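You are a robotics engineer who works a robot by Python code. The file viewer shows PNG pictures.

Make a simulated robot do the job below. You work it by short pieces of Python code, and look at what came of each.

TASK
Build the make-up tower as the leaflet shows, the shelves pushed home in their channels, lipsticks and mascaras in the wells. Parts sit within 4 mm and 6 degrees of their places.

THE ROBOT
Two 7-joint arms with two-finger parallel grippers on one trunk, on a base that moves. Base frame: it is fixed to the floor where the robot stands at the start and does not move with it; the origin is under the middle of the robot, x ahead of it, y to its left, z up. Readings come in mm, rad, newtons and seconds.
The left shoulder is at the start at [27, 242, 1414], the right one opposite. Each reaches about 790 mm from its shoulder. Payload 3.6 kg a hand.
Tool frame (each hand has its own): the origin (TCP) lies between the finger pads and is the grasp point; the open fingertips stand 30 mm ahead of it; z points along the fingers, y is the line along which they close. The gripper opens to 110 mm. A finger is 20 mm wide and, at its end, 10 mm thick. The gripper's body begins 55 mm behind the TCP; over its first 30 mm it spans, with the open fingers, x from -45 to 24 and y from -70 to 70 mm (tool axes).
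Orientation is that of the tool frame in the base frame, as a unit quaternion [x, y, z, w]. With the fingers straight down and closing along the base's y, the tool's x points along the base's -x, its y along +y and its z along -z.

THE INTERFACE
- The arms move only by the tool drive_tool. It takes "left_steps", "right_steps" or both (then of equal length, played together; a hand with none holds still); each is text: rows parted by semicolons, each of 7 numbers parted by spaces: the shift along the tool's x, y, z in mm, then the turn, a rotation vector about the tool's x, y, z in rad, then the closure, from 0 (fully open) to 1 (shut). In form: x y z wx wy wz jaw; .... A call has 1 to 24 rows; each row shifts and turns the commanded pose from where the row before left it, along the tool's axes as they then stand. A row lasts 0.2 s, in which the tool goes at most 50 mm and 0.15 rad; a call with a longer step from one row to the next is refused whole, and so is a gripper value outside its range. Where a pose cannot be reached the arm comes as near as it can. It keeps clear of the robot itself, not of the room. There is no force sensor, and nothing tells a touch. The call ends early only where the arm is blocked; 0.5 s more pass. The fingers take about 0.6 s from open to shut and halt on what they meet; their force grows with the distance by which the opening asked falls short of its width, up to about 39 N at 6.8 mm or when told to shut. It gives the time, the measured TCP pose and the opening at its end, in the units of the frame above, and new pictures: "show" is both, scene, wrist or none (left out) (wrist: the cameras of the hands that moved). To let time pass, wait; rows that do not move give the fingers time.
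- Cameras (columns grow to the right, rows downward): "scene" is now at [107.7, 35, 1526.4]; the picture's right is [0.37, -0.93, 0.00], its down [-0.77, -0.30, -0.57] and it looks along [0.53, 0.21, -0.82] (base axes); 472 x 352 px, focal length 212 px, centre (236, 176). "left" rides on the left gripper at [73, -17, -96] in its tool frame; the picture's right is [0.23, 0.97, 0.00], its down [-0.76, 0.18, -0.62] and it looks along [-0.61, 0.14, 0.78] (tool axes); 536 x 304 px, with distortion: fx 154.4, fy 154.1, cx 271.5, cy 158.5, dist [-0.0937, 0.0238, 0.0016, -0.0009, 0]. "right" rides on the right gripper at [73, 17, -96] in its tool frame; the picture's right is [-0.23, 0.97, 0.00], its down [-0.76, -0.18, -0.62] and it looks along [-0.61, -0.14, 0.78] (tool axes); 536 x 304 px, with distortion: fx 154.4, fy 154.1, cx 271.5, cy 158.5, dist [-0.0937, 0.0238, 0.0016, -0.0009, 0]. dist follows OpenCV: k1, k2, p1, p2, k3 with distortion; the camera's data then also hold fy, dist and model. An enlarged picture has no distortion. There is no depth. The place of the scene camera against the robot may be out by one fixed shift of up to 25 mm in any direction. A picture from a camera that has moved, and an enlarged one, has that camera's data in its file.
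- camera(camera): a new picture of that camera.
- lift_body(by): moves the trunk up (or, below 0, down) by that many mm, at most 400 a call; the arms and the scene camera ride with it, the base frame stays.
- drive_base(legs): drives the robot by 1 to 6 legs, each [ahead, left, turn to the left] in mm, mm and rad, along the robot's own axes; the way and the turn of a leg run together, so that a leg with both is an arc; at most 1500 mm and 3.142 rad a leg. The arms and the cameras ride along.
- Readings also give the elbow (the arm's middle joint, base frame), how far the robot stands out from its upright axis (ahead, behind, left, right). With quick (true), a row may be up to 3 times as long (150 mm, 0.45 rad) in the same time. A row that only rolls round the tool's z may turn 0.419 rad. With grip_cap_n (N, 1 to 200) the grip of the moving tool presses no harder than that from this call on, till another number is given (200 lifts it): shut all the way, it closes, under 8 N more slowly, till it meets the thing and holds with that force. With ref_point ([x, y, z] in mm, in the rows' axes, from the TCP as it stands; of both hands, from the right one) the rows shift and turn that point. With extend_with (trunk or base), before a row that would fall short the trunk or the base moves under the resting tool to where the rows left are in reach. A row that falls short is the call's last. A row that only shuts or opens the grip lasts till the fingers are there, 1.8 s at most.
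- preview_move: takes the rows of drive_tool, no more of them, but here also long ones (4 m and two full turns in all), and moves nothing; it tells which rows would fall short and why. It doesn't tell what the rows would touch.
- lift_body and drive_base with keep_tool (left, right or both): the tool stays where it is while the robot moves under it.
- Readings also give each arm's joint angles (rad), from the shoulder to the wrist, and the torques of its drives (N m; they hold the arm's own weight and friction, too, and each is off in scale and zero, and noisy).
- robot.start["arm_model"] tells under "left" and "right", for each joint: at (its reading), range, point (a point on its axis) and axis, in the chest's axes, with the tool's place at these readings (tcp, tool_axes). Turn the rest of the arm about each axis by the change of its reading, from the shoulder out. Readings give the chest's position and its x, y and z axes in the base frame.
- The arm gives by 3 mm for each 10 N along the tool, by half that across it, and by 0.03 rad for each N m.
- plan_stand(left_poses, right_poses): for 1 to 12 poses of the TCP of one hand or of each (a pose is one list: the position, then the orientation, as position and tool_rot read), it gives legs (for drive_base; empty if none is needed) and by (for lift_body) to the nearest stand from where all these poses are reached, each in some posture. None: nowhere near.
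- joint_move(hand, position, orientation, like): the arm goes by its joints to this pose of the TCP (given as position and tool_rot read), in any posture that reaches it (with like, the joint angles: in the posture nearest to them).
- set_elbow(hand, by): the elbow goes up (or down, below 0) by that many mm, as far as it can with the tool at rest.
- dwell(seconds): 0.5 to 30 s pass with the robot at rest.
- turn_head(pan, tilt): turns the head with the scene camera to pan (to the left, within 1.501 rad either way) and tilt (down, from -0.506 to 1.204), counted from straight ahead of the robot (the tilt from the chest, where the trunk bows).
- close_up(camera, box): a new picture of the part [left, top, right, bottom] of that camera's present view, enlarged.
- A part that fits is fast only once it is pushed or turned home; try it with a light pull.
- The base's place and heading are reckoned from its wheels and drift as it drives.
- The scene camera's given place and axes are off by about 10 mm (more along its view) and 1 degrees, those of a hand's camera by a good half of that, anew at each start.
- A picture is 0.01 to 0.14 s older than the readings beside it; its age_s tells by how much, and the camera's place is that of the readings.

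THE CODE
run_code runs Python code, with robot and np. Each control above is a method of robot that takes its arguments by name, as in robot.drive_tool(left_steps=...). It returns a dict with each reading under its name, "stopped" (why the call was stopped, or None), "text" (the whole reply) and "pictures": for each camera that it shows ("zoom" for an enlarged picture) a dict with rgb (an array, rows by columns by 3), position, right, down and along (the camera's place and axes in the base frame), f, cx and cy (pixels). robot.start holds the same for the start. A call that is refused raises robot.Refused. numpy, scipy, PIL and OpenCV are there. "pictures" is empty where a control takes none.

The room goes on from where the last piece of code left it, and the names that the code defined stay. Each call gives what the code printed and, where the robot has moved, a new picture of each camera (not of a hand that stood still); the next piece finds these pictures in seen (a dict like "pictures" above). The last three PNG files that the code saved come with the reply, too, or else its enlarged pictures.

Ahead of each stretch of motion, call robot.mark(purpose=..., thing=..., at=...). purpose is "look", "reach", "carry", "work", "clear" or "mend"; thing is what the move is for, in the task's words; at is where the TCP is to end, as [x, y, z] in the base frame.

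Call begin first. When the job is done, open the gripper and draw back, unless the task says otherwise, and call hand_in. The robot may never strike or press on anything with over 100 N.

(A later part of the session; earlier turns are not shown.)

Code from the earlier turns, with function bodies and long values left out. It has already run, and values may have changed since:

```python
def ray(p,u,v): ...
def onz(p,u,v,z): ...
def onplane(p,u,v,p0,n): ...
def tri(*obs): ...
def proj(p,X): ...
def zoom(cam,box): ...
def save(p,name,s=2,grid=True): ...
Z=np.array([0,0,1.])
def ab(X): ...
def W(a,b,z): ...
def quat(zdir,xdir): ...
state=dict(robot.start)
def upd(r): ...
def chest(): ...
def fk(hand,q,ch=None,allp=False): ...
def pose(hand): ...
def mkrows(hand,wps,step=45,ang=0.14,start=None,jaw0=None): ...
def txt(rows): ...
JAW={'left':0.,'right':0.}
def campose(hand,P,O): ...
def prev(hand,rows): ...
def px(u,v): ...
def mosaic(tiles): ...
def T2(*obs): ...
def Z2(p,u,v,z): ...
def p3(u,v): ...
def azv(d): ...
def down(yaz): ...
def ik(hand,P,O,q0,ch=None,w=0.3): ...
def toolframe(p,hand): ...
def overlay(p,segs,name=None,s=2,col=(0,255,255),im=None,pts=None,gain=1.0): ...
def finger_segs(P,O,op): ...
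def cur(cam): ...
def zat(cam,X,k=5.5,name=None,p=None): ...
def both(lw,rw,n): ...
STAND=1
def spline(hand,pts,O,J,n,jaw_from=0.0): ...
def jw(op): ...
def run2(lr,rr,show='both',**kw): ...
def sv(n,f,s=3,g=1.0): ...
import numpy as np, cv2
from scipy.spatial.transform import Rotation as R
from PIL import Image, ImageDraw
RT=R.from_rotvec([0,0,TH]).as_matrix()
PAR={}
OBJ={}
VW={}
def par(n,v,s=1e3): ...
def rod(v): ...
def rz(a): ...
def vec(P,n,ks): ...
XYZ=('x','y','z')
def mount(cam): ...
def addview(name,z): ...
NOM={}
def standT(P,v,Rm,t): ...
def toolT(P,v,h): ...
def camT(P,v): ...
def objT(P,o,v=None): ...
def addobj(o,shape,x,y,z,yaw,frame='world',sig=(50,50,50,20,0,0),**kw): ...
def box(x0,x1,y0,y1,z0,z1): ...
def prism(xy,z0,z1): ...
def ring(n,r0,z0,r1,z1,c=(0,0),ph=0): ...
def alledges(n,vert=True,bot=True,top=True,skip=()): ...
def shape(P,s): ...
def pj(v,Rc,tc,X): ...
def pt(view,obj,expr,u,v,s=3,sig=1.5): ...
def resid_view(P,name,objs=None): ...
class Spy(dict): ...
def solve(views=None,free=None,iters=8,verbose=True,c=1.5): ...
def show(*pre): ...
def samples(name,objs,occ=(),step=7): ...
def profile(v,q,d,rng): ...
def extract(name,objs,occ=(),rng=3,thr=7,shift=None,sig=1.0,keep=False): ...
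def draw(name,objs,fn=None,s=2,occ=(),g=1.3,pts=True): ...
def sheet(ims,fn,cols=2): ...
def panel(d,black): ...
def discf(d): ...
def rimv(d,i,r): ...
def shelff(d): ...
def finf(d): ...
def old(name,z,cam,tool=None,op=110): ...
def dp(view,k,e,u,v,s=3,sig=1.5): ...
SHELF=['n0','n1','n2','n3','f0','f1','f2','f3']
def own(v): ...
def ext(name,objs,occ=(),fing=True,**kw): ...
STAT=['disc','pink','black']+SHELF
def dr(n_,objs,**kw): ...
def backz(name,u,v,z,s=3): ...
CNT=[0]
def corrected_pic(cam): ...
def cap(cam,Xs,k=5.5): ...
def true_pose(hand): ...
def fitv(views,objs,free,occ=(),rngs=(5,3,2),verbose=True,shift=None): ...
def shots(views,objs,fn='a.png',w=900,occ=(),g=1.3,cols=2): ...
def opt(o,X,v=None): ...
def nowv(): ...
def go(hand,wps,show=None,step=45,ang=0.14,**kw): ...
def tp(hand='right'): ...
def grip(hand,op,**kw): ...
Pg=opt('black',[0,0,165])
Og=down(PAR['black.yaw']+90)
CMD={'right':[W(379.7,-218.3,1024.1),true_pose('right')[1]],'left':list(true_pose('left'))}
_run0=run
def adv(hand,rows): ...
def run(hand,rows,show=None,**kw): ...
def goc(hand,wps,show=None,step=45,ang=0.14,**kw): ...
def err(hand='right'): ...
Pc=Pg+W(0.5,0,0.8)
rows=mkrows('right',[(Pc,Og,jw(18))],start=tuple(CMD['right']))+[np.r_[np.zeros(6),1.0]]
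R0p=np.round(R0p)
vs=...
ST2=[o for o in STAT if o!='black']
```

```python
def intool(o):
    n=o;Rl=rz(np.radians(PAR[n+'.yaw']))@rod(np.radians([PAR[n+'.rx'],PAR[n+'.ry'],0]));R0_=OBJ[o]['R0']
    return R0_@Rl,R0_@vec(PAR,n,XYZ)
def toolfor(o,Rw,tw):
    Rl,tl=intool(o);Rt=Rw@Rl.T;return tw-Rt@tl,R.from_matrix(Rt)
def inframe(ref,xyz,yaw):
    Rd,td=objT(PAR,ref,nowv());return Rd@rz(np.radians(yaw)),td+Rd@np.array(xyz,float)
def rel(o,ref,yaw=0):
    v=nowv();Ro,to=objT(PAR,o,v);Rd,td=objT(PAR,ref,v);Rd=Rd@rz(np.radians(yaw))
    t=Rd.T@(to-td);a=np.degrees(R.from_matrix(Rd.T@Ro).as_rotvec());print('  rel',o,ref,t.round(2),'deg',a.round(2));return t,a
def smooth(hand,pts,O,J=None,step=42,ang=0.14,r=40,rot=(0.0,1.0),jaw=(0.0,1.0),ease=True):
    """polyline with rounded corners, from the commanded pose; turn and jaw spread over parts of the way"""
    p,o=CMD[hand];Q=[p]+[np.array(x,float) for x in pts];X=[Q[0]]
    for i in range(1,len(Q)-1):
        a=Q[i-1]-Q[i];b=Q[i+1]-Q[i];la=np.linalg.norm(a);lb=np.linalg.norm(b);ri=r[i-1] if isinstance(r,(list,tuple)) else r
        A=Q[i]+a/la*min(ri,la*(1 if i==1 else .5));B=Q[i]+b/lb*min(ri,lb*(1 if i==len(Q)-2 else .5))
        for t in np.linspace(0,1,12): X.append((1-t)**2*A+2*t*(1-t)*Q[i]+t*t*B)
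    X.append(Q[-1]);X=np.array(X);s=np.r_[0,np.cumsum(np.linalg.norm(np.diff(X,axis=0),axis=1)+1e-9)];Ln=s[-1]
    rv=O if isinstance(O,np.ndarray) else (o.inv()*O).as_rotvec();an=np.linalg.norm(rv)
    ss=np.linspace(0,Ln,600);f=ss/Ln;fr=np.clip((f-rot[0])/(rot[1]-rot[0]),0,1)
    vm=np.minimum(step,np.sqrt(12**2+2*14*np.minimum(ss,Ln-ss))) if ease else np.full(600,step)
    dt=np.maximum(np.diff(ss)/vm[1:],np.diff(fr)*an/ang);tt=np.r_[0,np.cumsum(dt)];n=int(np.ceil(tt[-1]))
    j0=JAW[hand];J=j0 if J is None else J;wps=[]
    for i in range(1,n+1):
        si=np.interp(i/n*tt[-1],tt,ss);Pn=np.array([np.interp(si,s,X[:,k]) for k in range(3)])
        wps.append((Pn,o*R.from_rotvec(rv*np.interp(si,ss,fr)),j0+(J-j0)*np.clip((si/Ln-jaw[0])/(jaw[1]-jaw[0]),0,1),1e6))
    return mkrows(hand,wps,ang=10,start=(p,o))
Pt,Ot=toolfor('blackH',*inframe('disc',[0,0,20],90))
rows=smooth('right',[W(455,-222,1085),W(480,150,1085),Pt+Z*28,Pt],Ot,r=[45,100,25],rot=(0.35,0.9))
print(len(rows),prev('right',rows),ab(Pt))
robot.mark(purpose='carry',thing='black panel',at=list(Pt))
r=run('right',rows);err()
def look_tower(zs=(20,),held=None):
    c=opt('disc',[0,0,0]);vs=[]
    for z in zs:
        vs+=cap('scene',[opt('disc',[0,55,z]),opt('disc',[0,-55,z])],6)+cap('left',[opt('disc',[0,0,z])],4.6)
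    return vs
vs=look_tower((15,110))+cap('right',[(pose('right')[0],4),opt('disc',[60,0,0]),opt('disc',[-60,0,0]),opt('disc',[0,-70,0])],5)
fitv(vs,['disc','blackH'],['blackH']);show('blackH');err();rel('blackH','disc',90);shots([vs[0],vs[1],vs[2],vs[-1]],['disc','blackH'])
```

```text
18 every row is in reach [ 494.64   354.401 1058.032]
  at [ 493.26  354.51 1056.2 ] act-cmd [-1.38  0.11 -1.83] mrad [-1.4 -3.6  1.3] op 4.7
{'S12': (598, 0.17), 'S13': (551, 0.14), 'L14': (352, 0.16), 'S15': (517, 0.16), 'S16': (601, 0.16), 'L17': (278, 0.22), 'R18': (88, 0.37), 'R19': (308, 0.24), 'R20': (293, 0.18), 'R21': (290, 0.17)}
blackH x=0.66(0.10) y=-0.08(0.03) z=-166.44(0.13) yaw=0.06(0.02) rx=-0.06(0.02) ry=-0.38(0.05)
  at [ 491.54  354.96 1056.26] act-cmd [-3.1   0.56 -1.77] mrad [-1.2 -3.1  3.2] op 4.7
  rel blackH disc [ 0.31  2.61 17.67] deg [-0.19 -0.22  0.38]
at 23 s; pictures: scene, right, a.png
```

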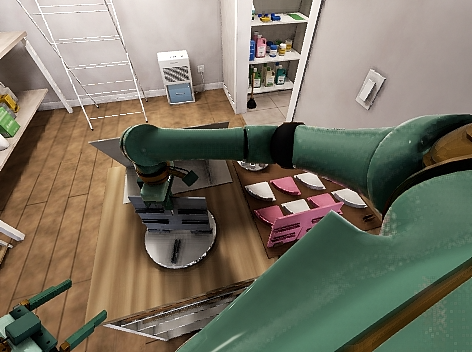

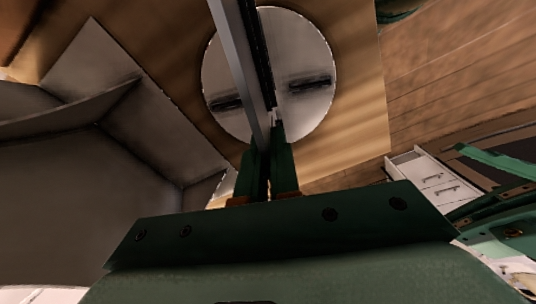

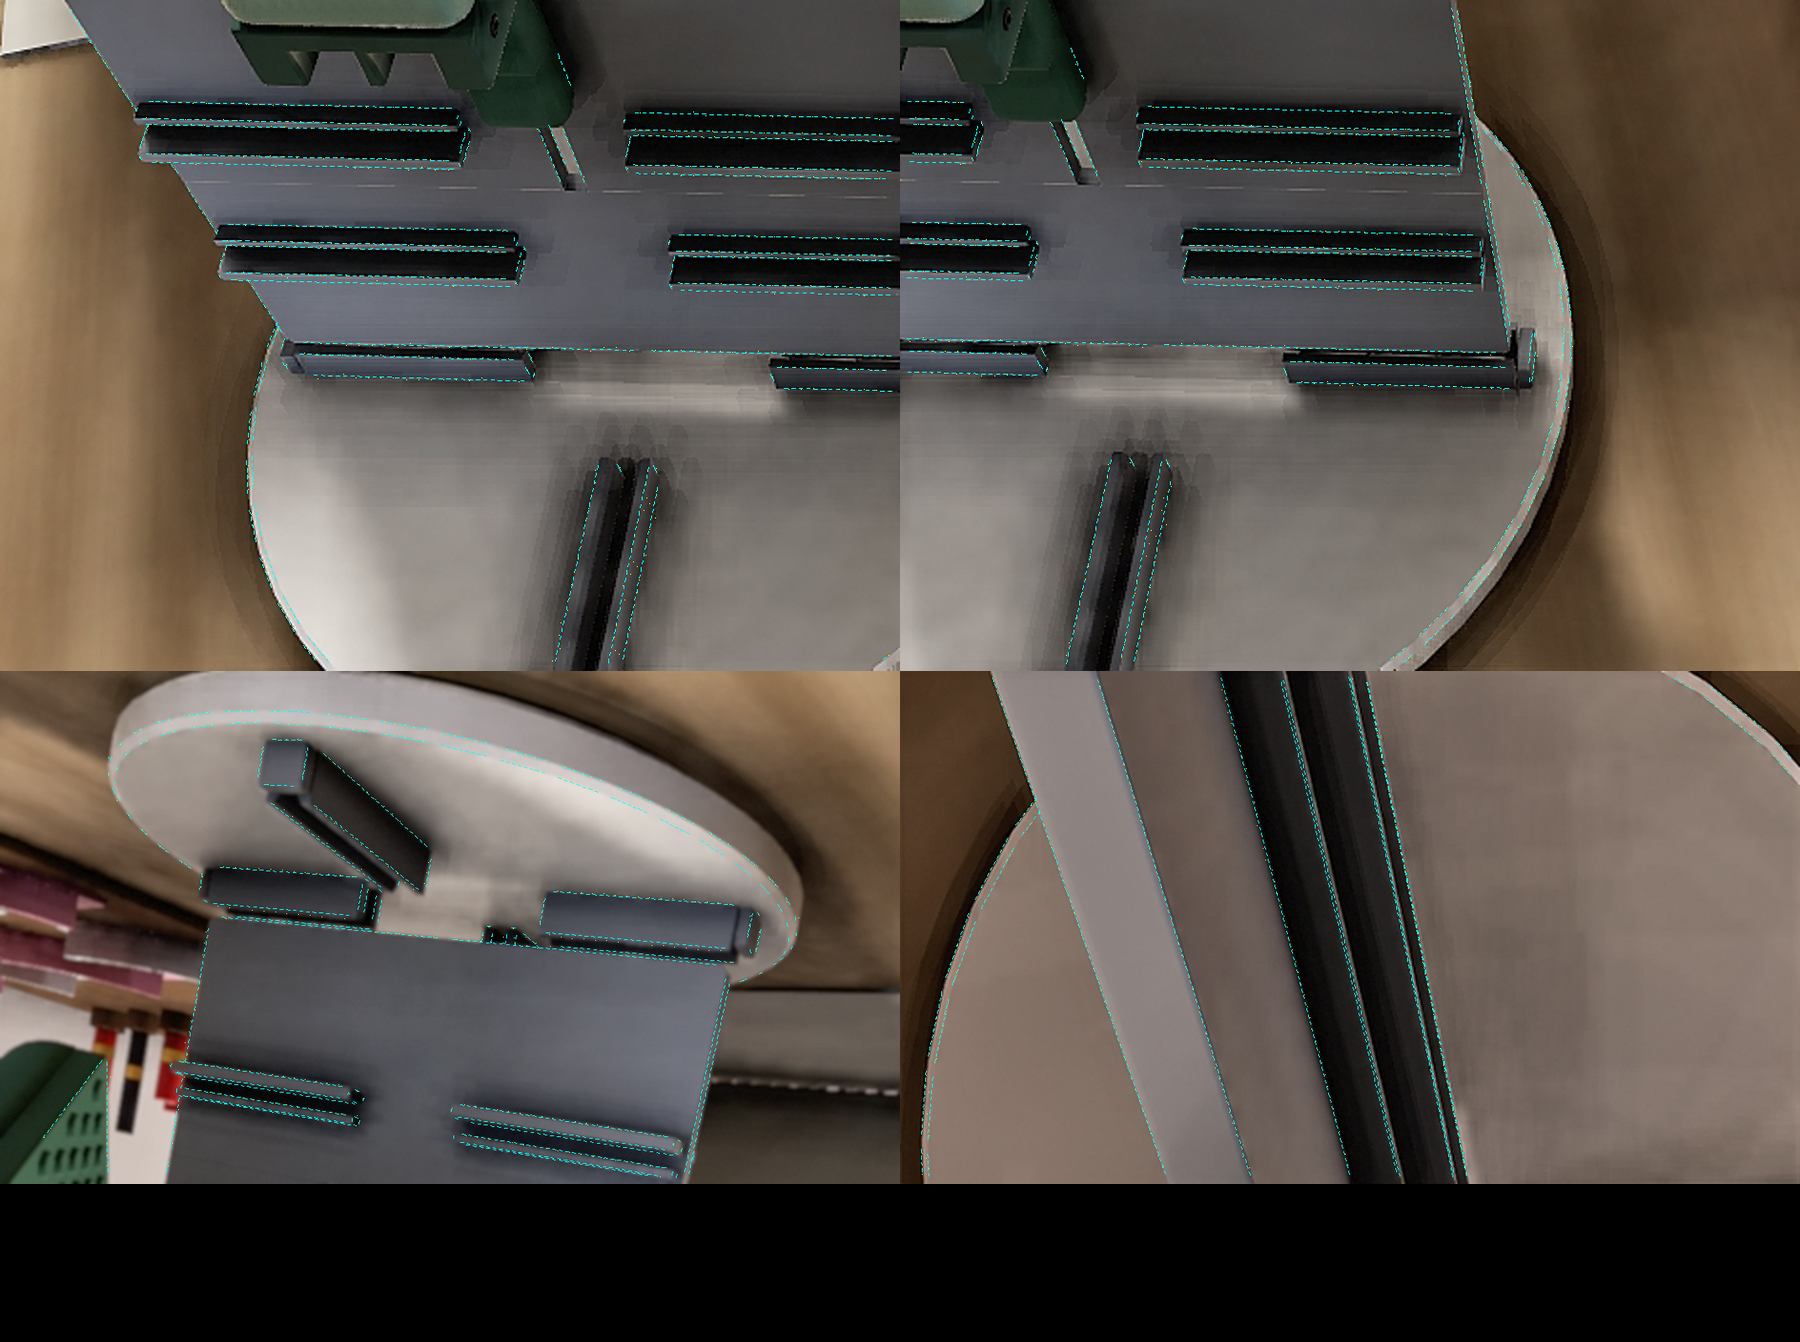

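```python
VB=vs
for rng in(4,3,2,2):
    for n_ in VB: ext(n_,['disc','blackH'],rng=rng,sig=1.3 if VW[n_]['cam']!='left' else 2.0)
    solve(iters=3,verbose=False,c=0.8)
show('cright','cleft','cscene','disc','blackH');err();rel('blackH','disc',90)
def nuis(views):
    ks=set()
    for n_ in views:
        ks|=set(VW[n_]['T'].values())
        if 'skey' in VW[n_]: ks.add(VW[n_]['skey'])
    show(*ks)
nuis(VB)
print({n_:round(float(np.median(abs(resid_view(PAR,n_)))),2) for n_ in VB})
shots([vs[1],vs[2],vs[-3],vs[-2]],['disc','blackH'])
```

```text
cright x=1.31(0.10) y=-0.58(0.19) z=7.01(0.23) rx=3.95(0.68) ry=3.06(0.66) rz=2.29(0.51)
cleft x=-1.62(0.12) y=-2.92(0.20) z=4.18(0.24) rx=1.83(0.70) ry=-8.29(0.69) rz=-6.06(0.61)
cscene x=-6.29(1.33) y=10.18(5.66) z=-0.55(7.40) rx=7.87(0.92) ry=12.79(0.94) rz=-2.15(0.93)
disc x=494.27(0.23) y=353.70(0.24) z=872.02(0.28) yaw=-16.53(0.03)
blackH x=0.47(0.15) y=-0.09(0.09) z=-166.44(0.30) yaw=-0.01(0.04) rx=-0.06(0.04) ry=-0.34(0.06)
  at [ 491.49  354.81 1056.1 ] act-cmd [-3.15  0.41 -1.93] mrad [-1.2 -2.7  3.2] op 4.7
  rel blackH disc [ 0.28  2.57 17.64] deg [-0.17 -0.18  0.34]
n_s_843_2908_15370 x=-0.15(0.70) y=0.21(0.70) z=0.27(0.55) rx=0.25(1.09) ry=-0.21(1.12) rz=-0.11(1.04)
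n_left_1483_6322_10001 x=0.14(0.36) y=0.10(0.34) z=0.13(0.32) rx=-0.47(0.95) ry=-0.45(1.09) rz=-0.54(1.09)
n_right_3847_4701_10562 x=-0.55(0.26) y=-0.03(0.25) z=-0.02(0.21) rx=-0.47(0.93) ry=0.57(0.88) rz=1.13(0.78)
{'S12': 0.15, 'S13': 0.13, 'L14': 0.14, 'S15': 0.14, 'S16': 0.14, 'L17': 0.21, 'R18': 0.15, 'R19': 0.19, 'R20': 0.19, 'R21': 0.22}
at 23 s; pictures: a.png
```

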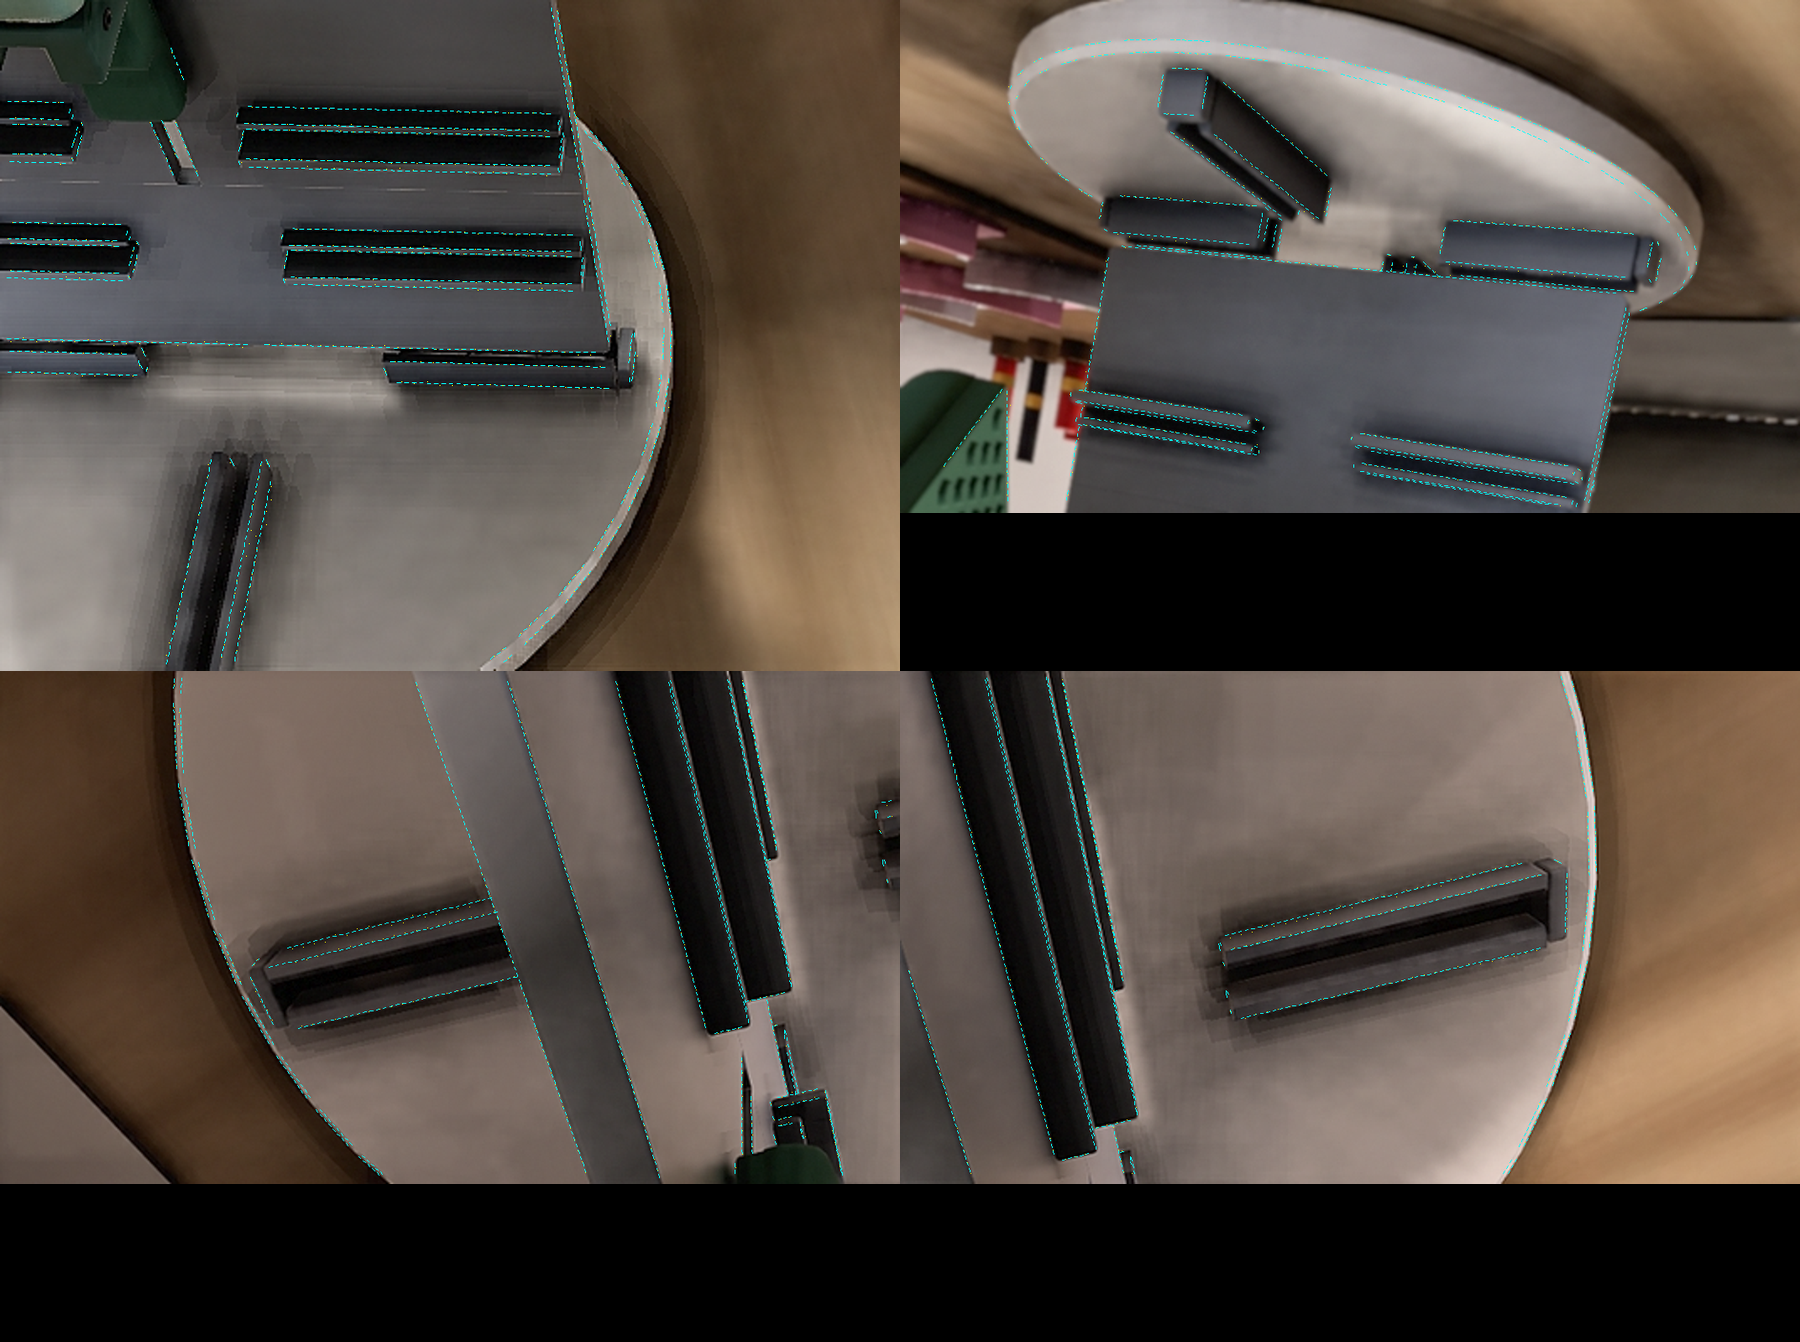

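```python
def cmdfor(o,ref,xyz,yaw,hand='right'):
    Pd,Od=toolfor(o,*inframe(ref,xyz,yaw));p,o_=true_pose(hand);cp,co=CMD[hand]
    return cp+(Pd-p),Od*o_.inv()*co
P1,O1=cmdfor('blackH','disc',[0,0,16],90)
r=goc('right',[(P1,O1,1),(P1-Z*8,O1,1,4)]);err()
def meas_panel(o,yaw,objs,free=(),zs=(15,110)):
    vs=look_tower(zs)+cap('right',[(pose('right')[0],4),opt('disc',[60,0,0]),opt('disc',[-60,0,0]),opt('disc',[0,60,0]),opt('disc',[0,-60,0])],5)
    fitv(vs,objs+[o],[o]+list(free));show(o,*free);err();rel(o,objs[0],yaw);return vs
addobj('disc1','disc',*vec(PAR,'disc',XYZ),PAR['disc.yaw'],sig=(0.5,0.5,0.1,1,0,0))
vs=meas_panel('blackH',90,['disc1'],['disc1']);shots([vs[1],vs[2]],['disc1','blackH'])
```

```text
at [ 495.31  353.65 1045.1 ] act-cmd [-2.34 -0.1  -3.29] mrad [-1.3 -3.9  1.6] op 4.7
{'S22': (582, 0.14), 'S23': (532, 0.13), 'L24': (349, 0.15), 'S25': (489, 0.14), 'S26': (568, 0.13), 'L27': (411, 0.2), 'R28': (85, 0.24), 'R29': (308, 0.23), 'R30': (283, 0.16), 'R31': (214, 0.21), 'R32': (271, 0.21)}
blackH x=0.57(0.09) y=-0.15(0.03) z=-166.69(0.13) yaw=0.04(0.02) rx=-0.08(0.01) ry=-0.32(0.05)
disc1 x=494.28(0.32) y=353.71(0.31) z=871.94(0.10) yaw=-16.47(0.07)
  at [ 494.51  353.18 1046.34] act-cmd [-3.14 -0.57 -2.05] mrad [-1.2 -3.1  2.8] op 4.7
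  rel blackH disc1 [-0.84 -0.4   7.71] deg [-0.04  0.01 -0.05]
at 24 s; pictures: scene, right, a.png
```

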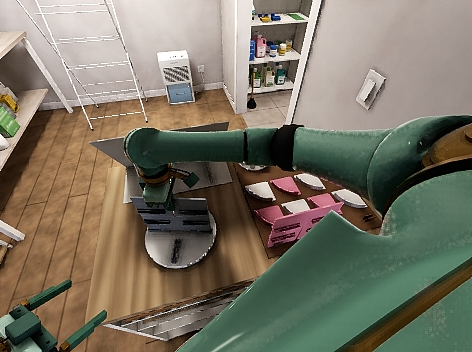

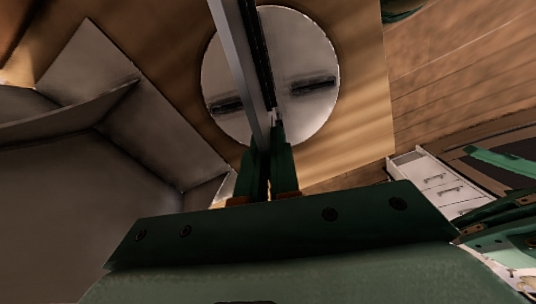

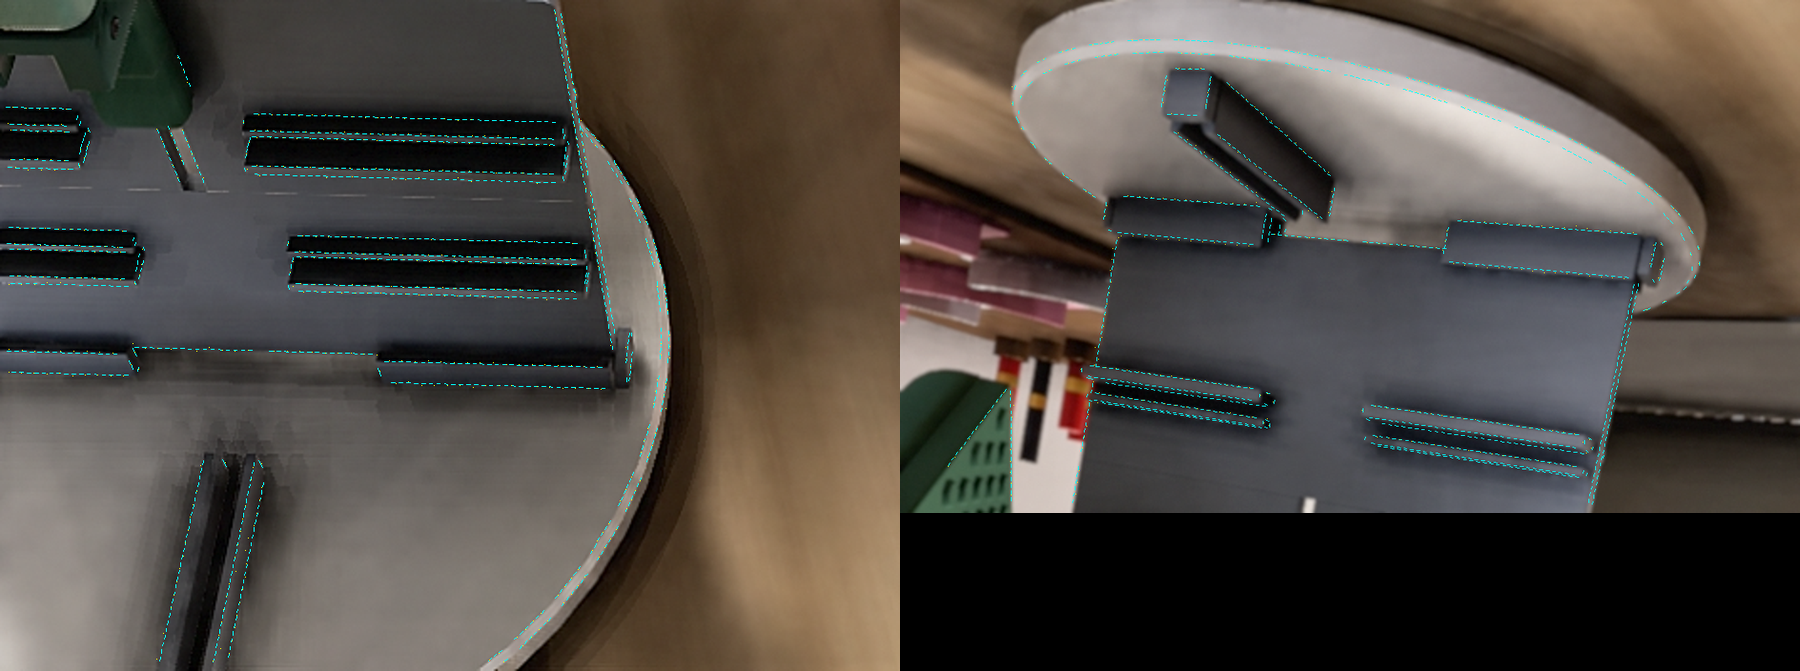

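```python
P1,O1=cmdfor('blackH','disc1',[0.3,-0.2,-3.5],90)
robot.mark(purpose='work',thing='black panel',at=list(P1))
tq0=np.array(state['right_joint torques'])
r=goc('right',[(P1,CMD['right'][1],1,4)]);err();print(np.array(state['right_joint torques'])-tq0)
vs=meas_panel('blackH',90,['disc1'],['disc1']);shots([vs[2]],['disc1','blackH'])
```

```text
at [ 495.78  354.25 1037.8 ] act-cmd [-2.05 -0.09  0.62] mrad [-1.3 -3.9  1.6] op 4.7
[-2.54 -0.23 -1.88 -0.88 -0.1   0.51  0.04]
{'S33': (599, 0.13), 'S34': (555, 0.12), 'L35': (337, 0.19), 'S36': (471, 0.13), 'S37': (565, 0.12), 'L38': (424, 0.21), 'R39': (83, 0.14), 'R40': (311, 0.21), 'R41': (276, 0.11), 'R42': (207, 0.16), 'R43': (251, 0.3)}
blackH x=0.31(0.09) y=-0.23(0.03) z=-165.73(0.14) yaw=0.02(0.02) rx=-0.16(0.02) ry=-0.38(0.05)
disc1 x=494.42(0.32) y=354.04(0.31) z=872.03(0.10) yaw=-16.51(0.07)
  at [ 495.09  353.89 1037.64] act-cmd [-2.73 -0.45  0.46] mrad [-0.9 -0.1  2.8] op 4.7
  rel blackH disc1 [-0.69 -0.31 -0.12] deg [ 0.05 -0.02 -0.01]
at 25 s; pictures: scene, right, a.png
```

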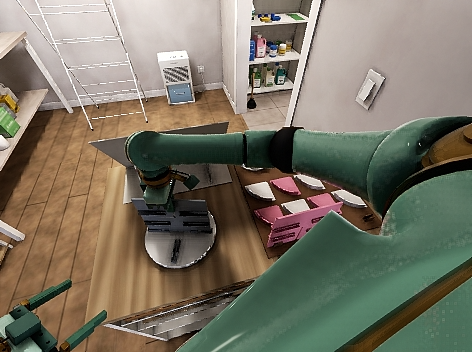

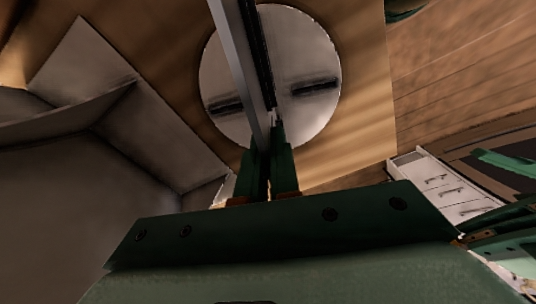

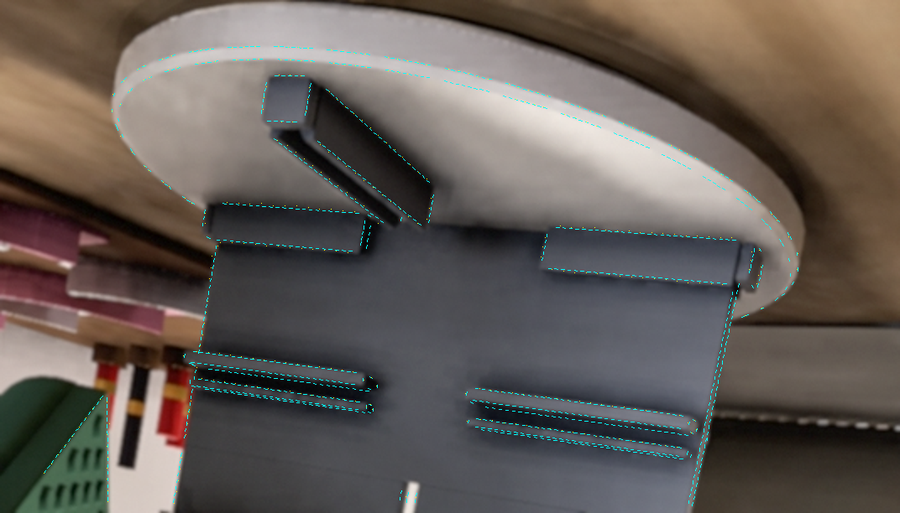

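```python
def force(tq0,hand='right'):
    q=np.array(state[hand+'_joint angles']);p0,o0=fk(hand,q);J=np.zeros((6,7))
    for i in range(7):
        d=q.copy();d[i]+=1e-4;p,o=fk(hand,d);J[:3,i]=(p-p0)/1e-4/1e3;J[3:,i]=R.from_matrix(o@o0.T).as_rotvec()/1e-4
    w=1/np.array([.4,.4,.3,.3,.1,.1,.1]);A=np.r_[J.T*w[:,None],np.c_[np.zeros((3,3)),np.eye(3)*2]]
    f=np.linalg.lstsq(A,np.r_[(np.array(state[hand+'_joint torques'])-tq0)*w,0,0,0],rcond=None)[0]
    print('  hand pushes (a,b,z) N',ab(f[:3]).round(1),'Nm',ab(f[3:]).round(2));return ab(f[:3])
force(tq0)
r=goc('right',[(CMD['right'][0]+Z*5.2,None,1,6)]);err();force(tq0)
vs=meas_panel('blackH',90,['disc1'],['disc1'])
```

```text
hand pushes (a,b,z) N [ 0.4  2.5 -8.5] Nm [ 0.21 -0.16 -0.04]
  at [ 494.79  354.42 1038.8 ] act-cmd [-3.04  0.08 -3.58] mrad [-3.3 -0.4  1.6] op 4.7
  hand pushes (a,b,z) N [-0.7 -1.4  3.1] Nm [0.11 0.03 0.01]
{'S44': (605, 0.13), 'S45': (568, 0.15), 'L46': (346, 0.13), 'S47': (486, 0.14), 'S48': (591, 0.13), 'L49': (420, 0.2), 'R50': (85, 0.16), 'R51': (319, 0.26), 'R52': (283, 0.12), 'R53': (218, 0.2), 'R54': (257, 0.28)}
blackH x=0.32(0.09) y=-0.19(0.03) z=-165.83(0.13) yaw=0.02(0.02) rx=-0.14(0.02) ry=-0.35(0.05)
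disc1 x=493.96(0.32) y=354.06(0.31) z=872.05(0.10) yaw=-16.56(0.07)
  at [ 494.95  354.12 1038.11] act-cmd [-2.88 -0.22 -4.27] mrad [-3.1  1.8  2.5] op 4.7
  rel blackH disc1 [-0.84 -0.32  0.24] deg [0.14 0.17 0.01]
at 26 s; pictures: scene, 225_zoom.png, 226_zoom.png, 227_zoom.png
```

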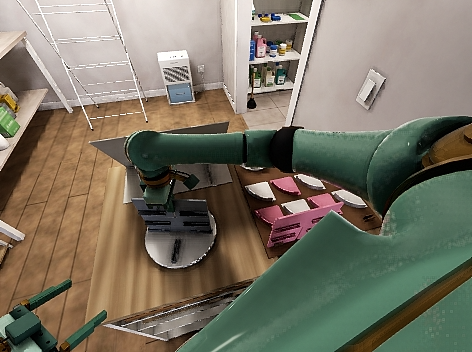

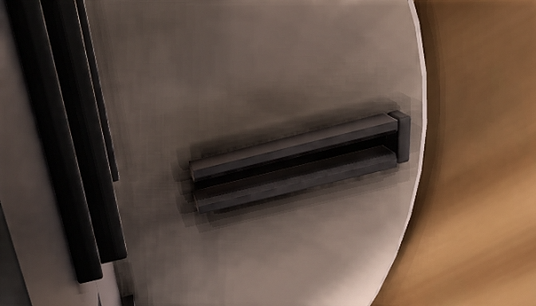

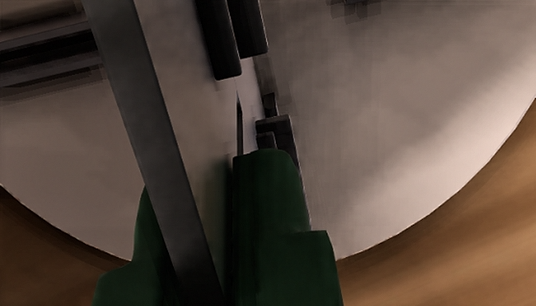

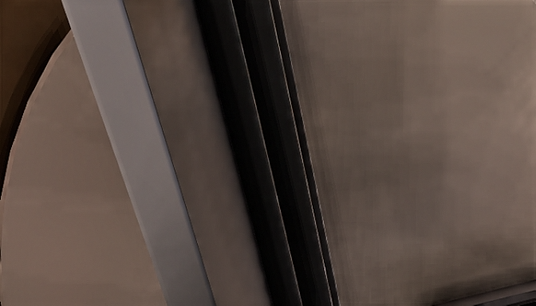

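```python
robot.mark(purpose='clear',thing='black panel',at=list(CMD['right'][0]+Z*60))
rows=mkrows('right',[(CMD['right'][0]-Z*3.8,None,1,6)],start=tuple(CMD['right']))+[np.r_[np.zeros(6),jw(32)]]
r=run('right',rows)
Pg=opt('pink',[17,0,170]);Og=down(PAR['pink.yaw']+90)
p=CMD['right'][0]
rows=smooth('right',[p+Z*75,W(440,150,1115),Pg+Z*80+W(1,0,0),Pg+W(1,0,0.5)],Og,r=[28,100,25],rot=(0.15,0.8))
print(len(rows),prev('right',rows))
robot.mark(purpose='reach',thing='pink panel',at=list(Pg))
r=run('right',rows);err()
ST2=['pink']+SHELF
vs=cap('right',[(Pg,4),(opt('pink',[-40,0,180]),4),opt('n1',[40,40,0]),opt('f0',[40,40,0])],5)+cap('left',[(Pg-50*Z,6)])
fitv(vs,ST2,[]);err();print(ab(Pg))
addobj('blackT','black',-0.7,0,0,90,frame='disc1',sig=(1.5,1.5,1,1,1,1))
vt=look_tower((15,110));fitv(vt,['disc1','blackT'],['disc1','blackT']);show('disc1','blackT');shots([vs[0],vt[-1]],ST2+['disc1','blackT'])
```

```text
14 every row is in reach
  at [ 376.41   11.16 1028.8 ] act-cmd [-0.15 -0.8   0.26] mrad [-6.  -2.1  2.8] op 31.7
{'R55': (308, 0.18), 'R56': (329, 0.11), 'R57': (270, 0.07), 'R58': (171, 0.09), 'L59': (238, 0.21)}
  at [ 375.27   11.23 1028.38] act-cmd [-1.29 -0.73 -0.16] mrad [-6.3 -3.1  3.7] op 31.7
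[ 375.561   11.953 1028.037]
{'S60': (557, 0.15), 'S61': (509, 0.14), 'L62': (347, 0.28), 'S63': (460, 0.14), 'S64': (525, 0.15), 'L65': (438, 0.2)}
disc1 x=494.40(0.39) y=353.49(0.39) z=872.07(0.10) yaw=-16.60(0.10)
blackT x=-0.04(0.11) y=0.54(0.15) z=0.60(0.16) yaw=89.86(0.06) rx=-0.25(0.07) ry=0.17(0.07)
at 31 s; pictures: scene, right, a.png
```

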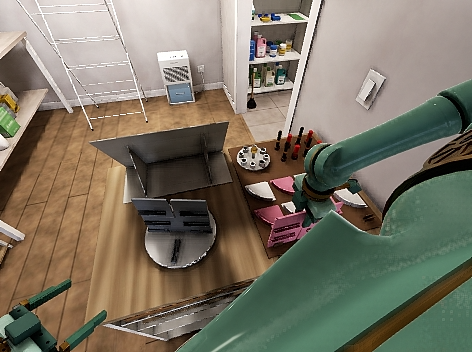

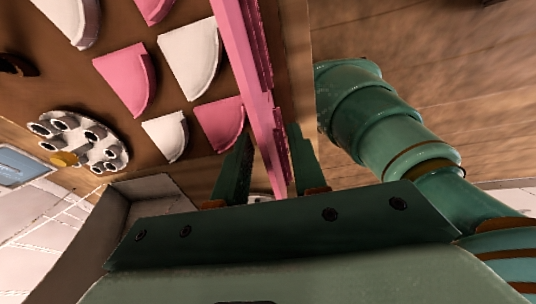

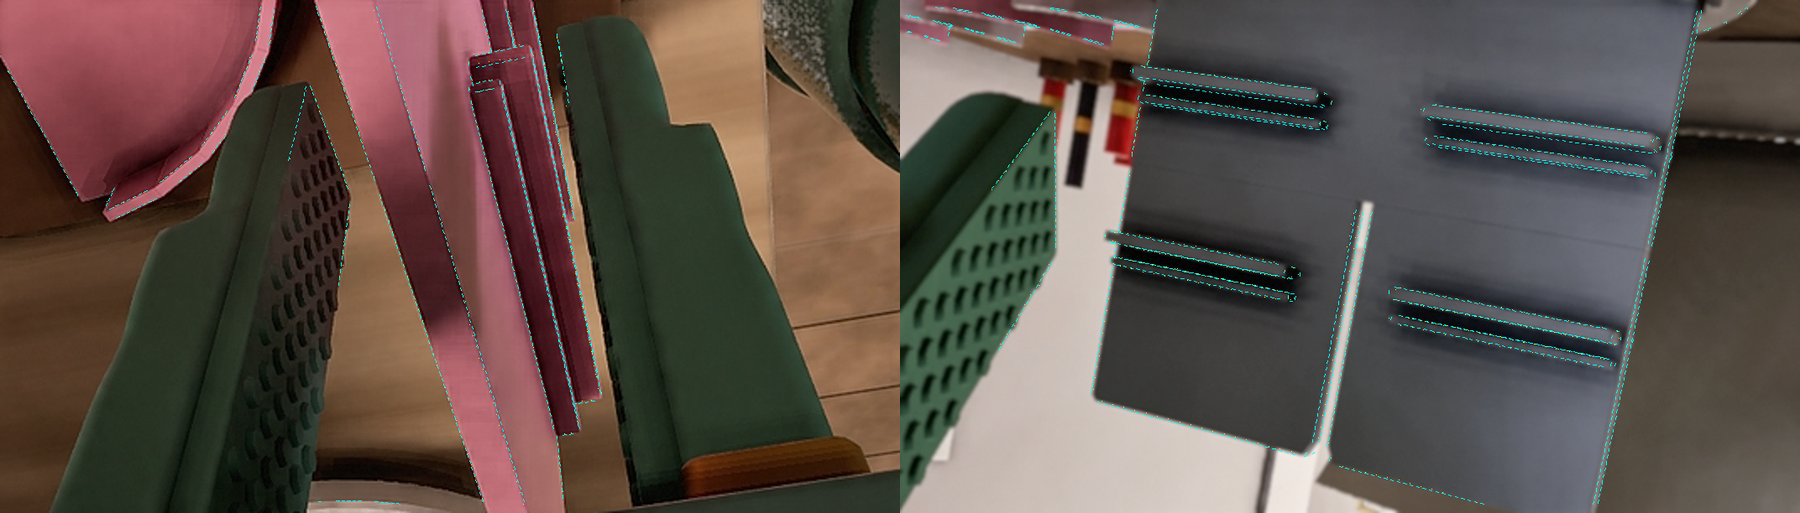

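```python
r=grip('right',0)
p=CMD['right'][0]
addobj('pinkH','pink',-16.3,0,-170.4,0,frame='right',sig=(3,2,3,1,1,1),R0=R0p)
Pt,Ot=toolfor('pinkH',*inframe('disc1',[0,0,180+9],180));Pt=Pt+W(2,0,1.5)
rows=mkrows('right',[(p+Z*28,None,1,14)],start=tuple(CMD['right']));sav=list(CMD['right']);adv('right',rows)
rows+=smooth('right',[p+Z*60,W(440,110,1258),Pt+Z*26,Pt],Ot,r=[25,60,22],rot=(0.15,0.85));CMD['right']=sav
print(len(rows),prev('right',rows),ab(Pt))
```

```text
17 every row is in reach [ 480.774  358.144 1232.968]
at 31 s; pictures: scene, right
```

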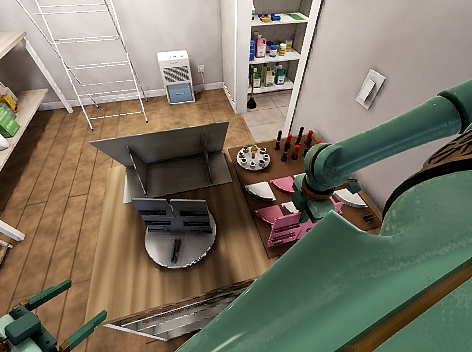

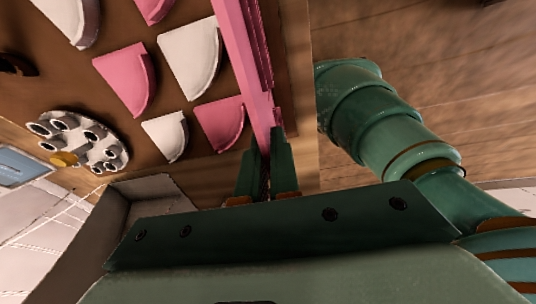

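```python
robot.mark(purpose='carry',thing='pink panel',at=list(Pt))
r=run('right',rows);err()
def look_pink(zb):
    vs=cap('scene',[opt('disc1',[0,0,zb]),opt('disc1',[0,0,zb+70]),opt('disc1',[0,0,20])],5)+cap('left',[opt('disc1',[0,0,zb]),opt('disc1',[0,0,min(zb+70,270)]),opt('disc1',[0,0,30])],4.6)
    vs+=cap('right',[(pose('right')[0],4),opt('disc1',[0,50,150]),opt('disc1',[0,-50,150])],4.5)
    return vs
vs=look_pink(180);TW=['disc1','blackT']
fitv(vs,TW+['pinkH'],['pinkH','blackT'],rngs=(6,4,2,2));show('pinkH','blackT');err();rel('pinkH','disc1',180);rel('pinkH','blackT',90);shots([vs[0],vs[3],vs[-1],vs[-2]],TW+['pinkH'],w=800)
```

```text
at [ 479.77  359.79 1231.9 ] act-cmd [-1.01  1.64 -1.07] mrad [-1.9  0.5  5.9] op 4.9
{'S66': (823, 0.12), 'S67': (698, 0.12), 'S68': (736, 0.12), 'L69': (457, 0.24), 'L70': (169, 0.25), 'L71': (405, 0.15), 'R72': (94, 0.12), 'R73': (381, 0.14), 'R74': (363, 0.14)}
pinkH x=-15.41(0.11) y=-0.15(0.04) z=-170.97(0.22) yaw=-0.12(0.03) rx=-0.07(0.02) ry=-0.30(0.05)
blackT x=0.14(0.14) y=-0.66(0.13) z=0.03(0.14) yaw=89.99(0.05) rx=0.09(0.06) ry=-0.05(0.05)
  at [ 478.83  358.72 1231.96] act-cmd [-1.95  0.57 -1.01] mrad [-5.3  0.1  5.6] op 4.9
  rel pinkH disc1 [  0.77   0.08 188.95] deg [ 0.23 -0.22  0.2 ]
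  rel pinkH blackT [  1.2   -0.74 188.92] deg [ 0.27 -0.14  0.21]
at 35 s; pictures: scene, right, a.png
```

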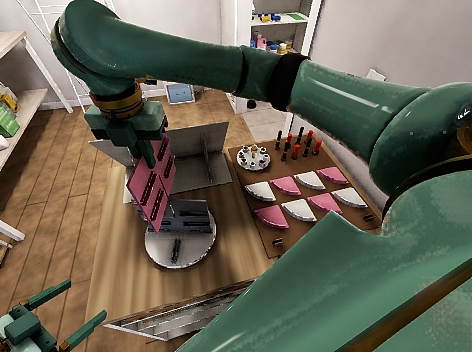

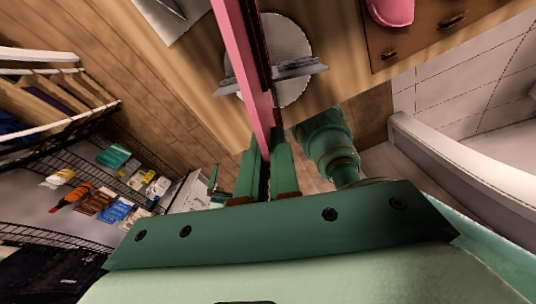

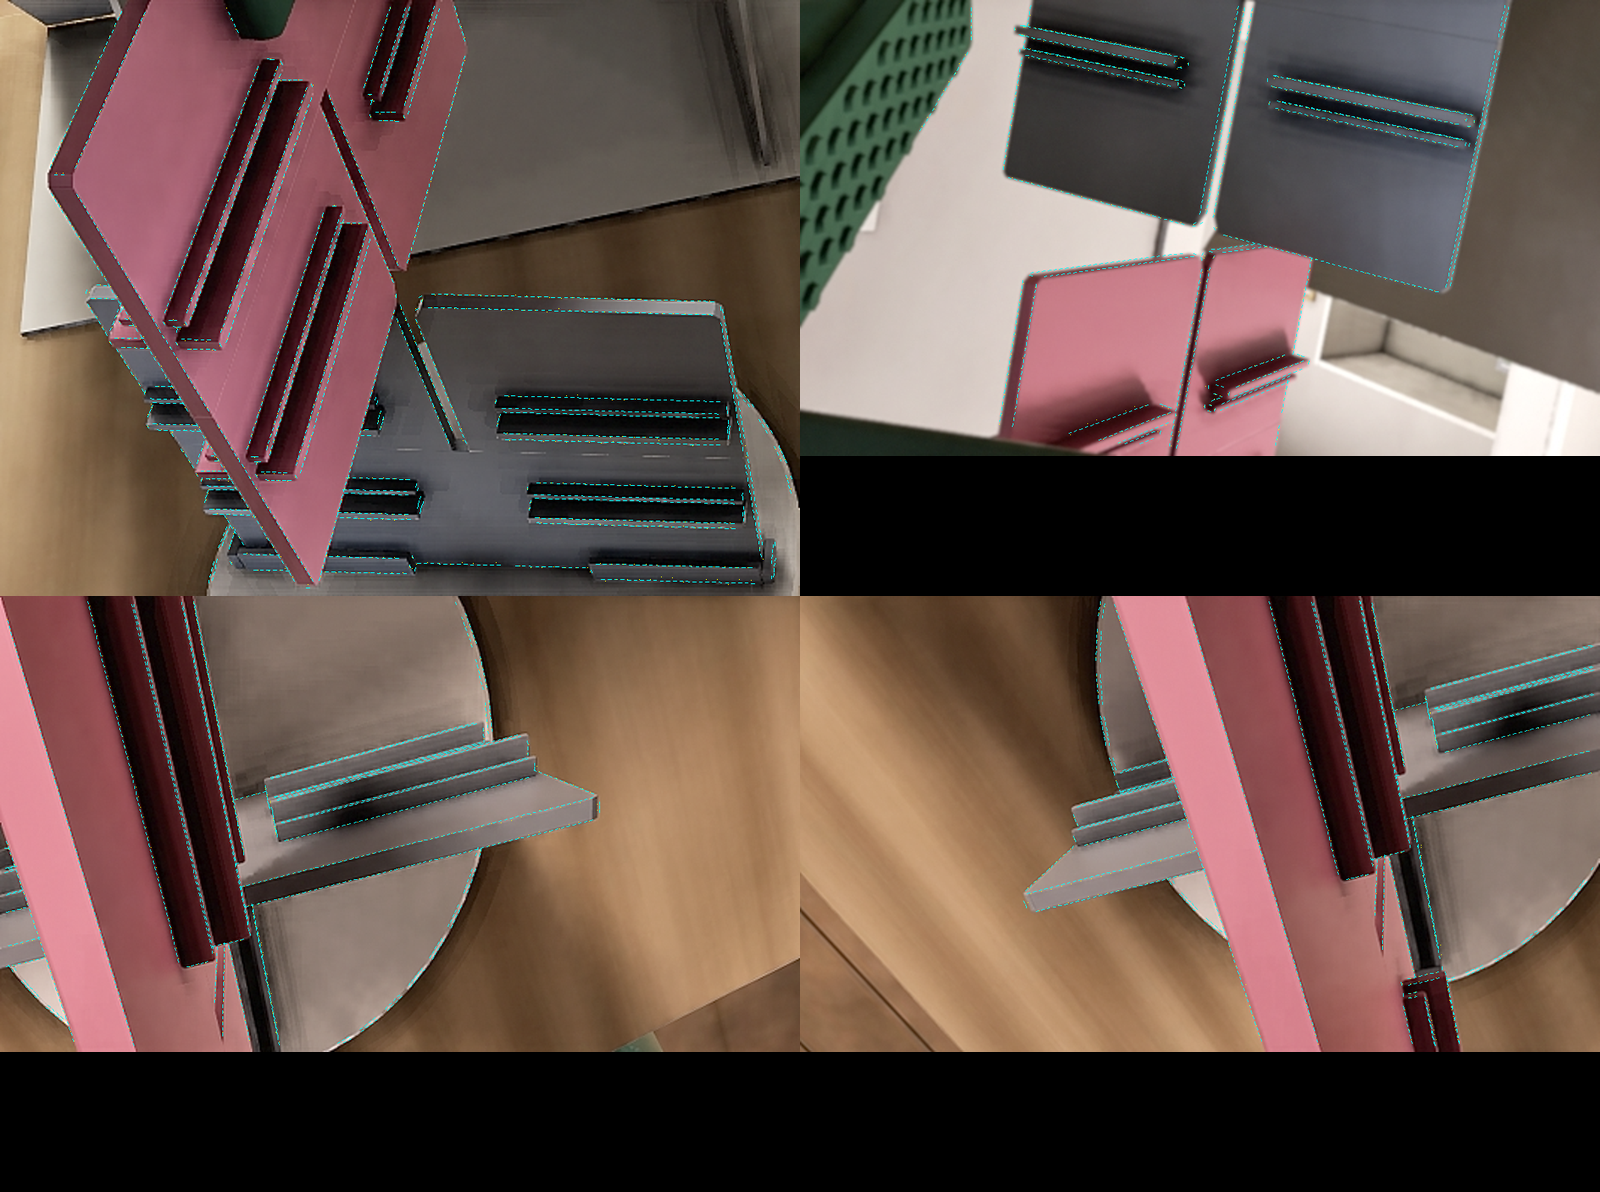

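```python
P1,O1=cmdfor('pinkH','disc1',[0.3,0,184],180)
robot.mark(purpose='carry',thing='pink panel',at=list(P1-Z*184))
tq0=np.array(state['right_joint torques'])
r=goc('right',[(P1,O1,1),(P1-Z*12,O1,1,12),(P1-Z*89,O1,1,20)]);err();force(tq0)
vs=look_pink(110)
fitv(vs,TW+['pinkH'],['pinkH','blackT'],rngs=(4,2,2));show('pinkH','blackT');err();rel('pinkH','disc1',180);rel('pinkH','blackT',90);shots([vs[3]],TW+['pinkH'],w=800)
```

```text
at [ 478.88  357.23 1136.4 ] act-cmd [-2.13 -0.28 -2.56] mrad [-5.7  1.6  1.4] op 4.9
  hand pushes (a,b,z) N [-7.1 -4.4  0.1] Nm [ 0.53 -1.34 -0.01]
{'S75': (668, 0.14), 'S76': (581, 0.12), 'S77': (689, 0.12), 'L78': (413, 0.19), 'L79': (414, 0.23), 'L80': (397, 0.15), 'R81': (99, 0.31), 'R82': (409, 0.19), 'R83': (380, 0.2)}
pinkH x=-15.27(0.12) y=-0.10(0.05) z=-170.64(0.19) yaw=-0.06(0.03) rx=-0.07(0.02) ry=-0.40(0.06)
blackT x=0.15(0.12) y=-0.71(0.11) z=0.02(0.12) yaw=89.98(0.04) rx=0.06(0.05) ry=-0.03(0.05)
  at [ 478.59  356.95 1137.27] act-cmd [-2.41 -0.57 -1.69] mrad [-4.2  0.6  1.3] op 4.9
  rel pinkH disc1 [ 0.09  1.19 94.63] deg [-0.06 -0.14 -0.18]
  rel pinkH blackT [ 0.35  0.42 94.61] deg [-0.03 -0.08 -0.17]
at 37 s; pictures: scene, right, a.png
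```

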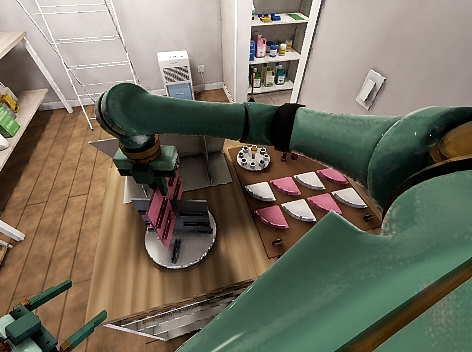

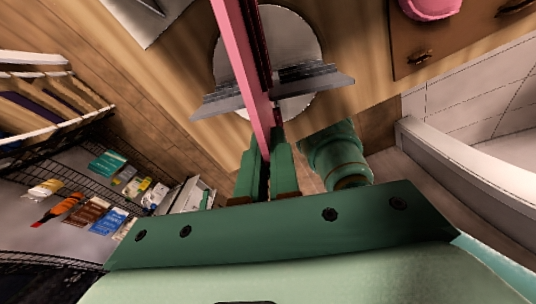

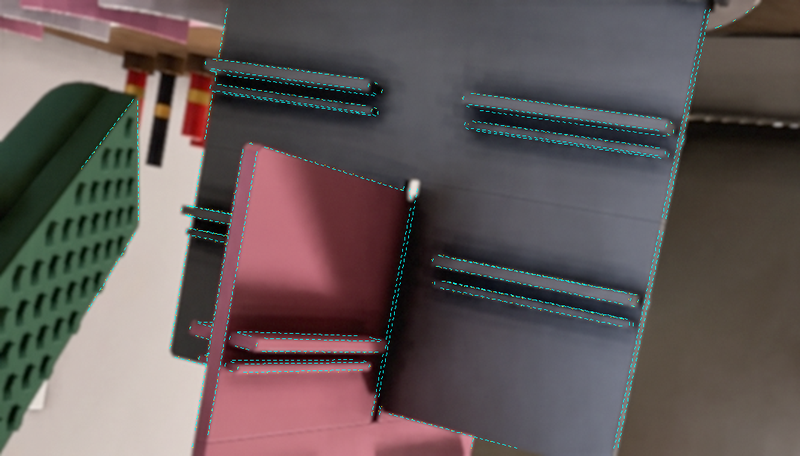

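```python
P1,O1=cmdfor('pinkH','disc1',[0.0,0.5,86],180)
r=goc('right',[(P1,O1,1,9),(P1-Z*69,O1,1,18)]);err()
vs=look_pink(100)
fitv(vs,TW+['pinkH'],['pinkH','blackT','disc1'],rngs=(4,2,2));show('pinkH','blackT','disc1');err();rel('pinkH','disc1',180);rel('pinkH','blackT',90);shots([vs[5]],TW+['pinkH'],w=800)
```

```text
at [ 479.42  359.26 1060.2 ] act-cmd [-1.78 -0.07 -1.09] mrad [-5.7 -2.1  6.2] op 4.9
{'S84': (505, 0.12), 'S85': (407, 0.12), 'S86': (602, 0.11), 'L87': (476, 0.15), 'L88': (313, 0.22), 'L89': (427, 0.15), 'R90': (195, 0.17), 'R91': (530, 0.24), 'R92': (588, 0.29)}
pinkH x=-15.12(0.17) y=-0.13(0.10) z=-170.63(0.14) yaw=-0.03(0.05) rx=-0.08(0.03) ry=-0.44(0.08)
blackT x=0.30(0.08) y=-0.57(0.12) z=-0.22(0.12) yaw=90.06(0.06) rx=0.04(0.06) ry=-0.07(0.05)
disc1 x=494.33(0.31) y=354.32(0.31) z=872.06(0.10) yaw=-16.58(0.08)
  at [ 478.48  358.87 1059.59] act-cmd [-2.72 -0.46 -1.7 ] mrad [-7.3 -1.2  7. ] op 4.9
  rel pinkH disc1 [-0.27  0.55 17.06] deg [0.13 0.11 0.34]
  rel pinkH blackT [ 0.04 -0.04 17.28] deg [0.2  0.15 0.27]
at 39 s; pictures: scene, right, a.png
```

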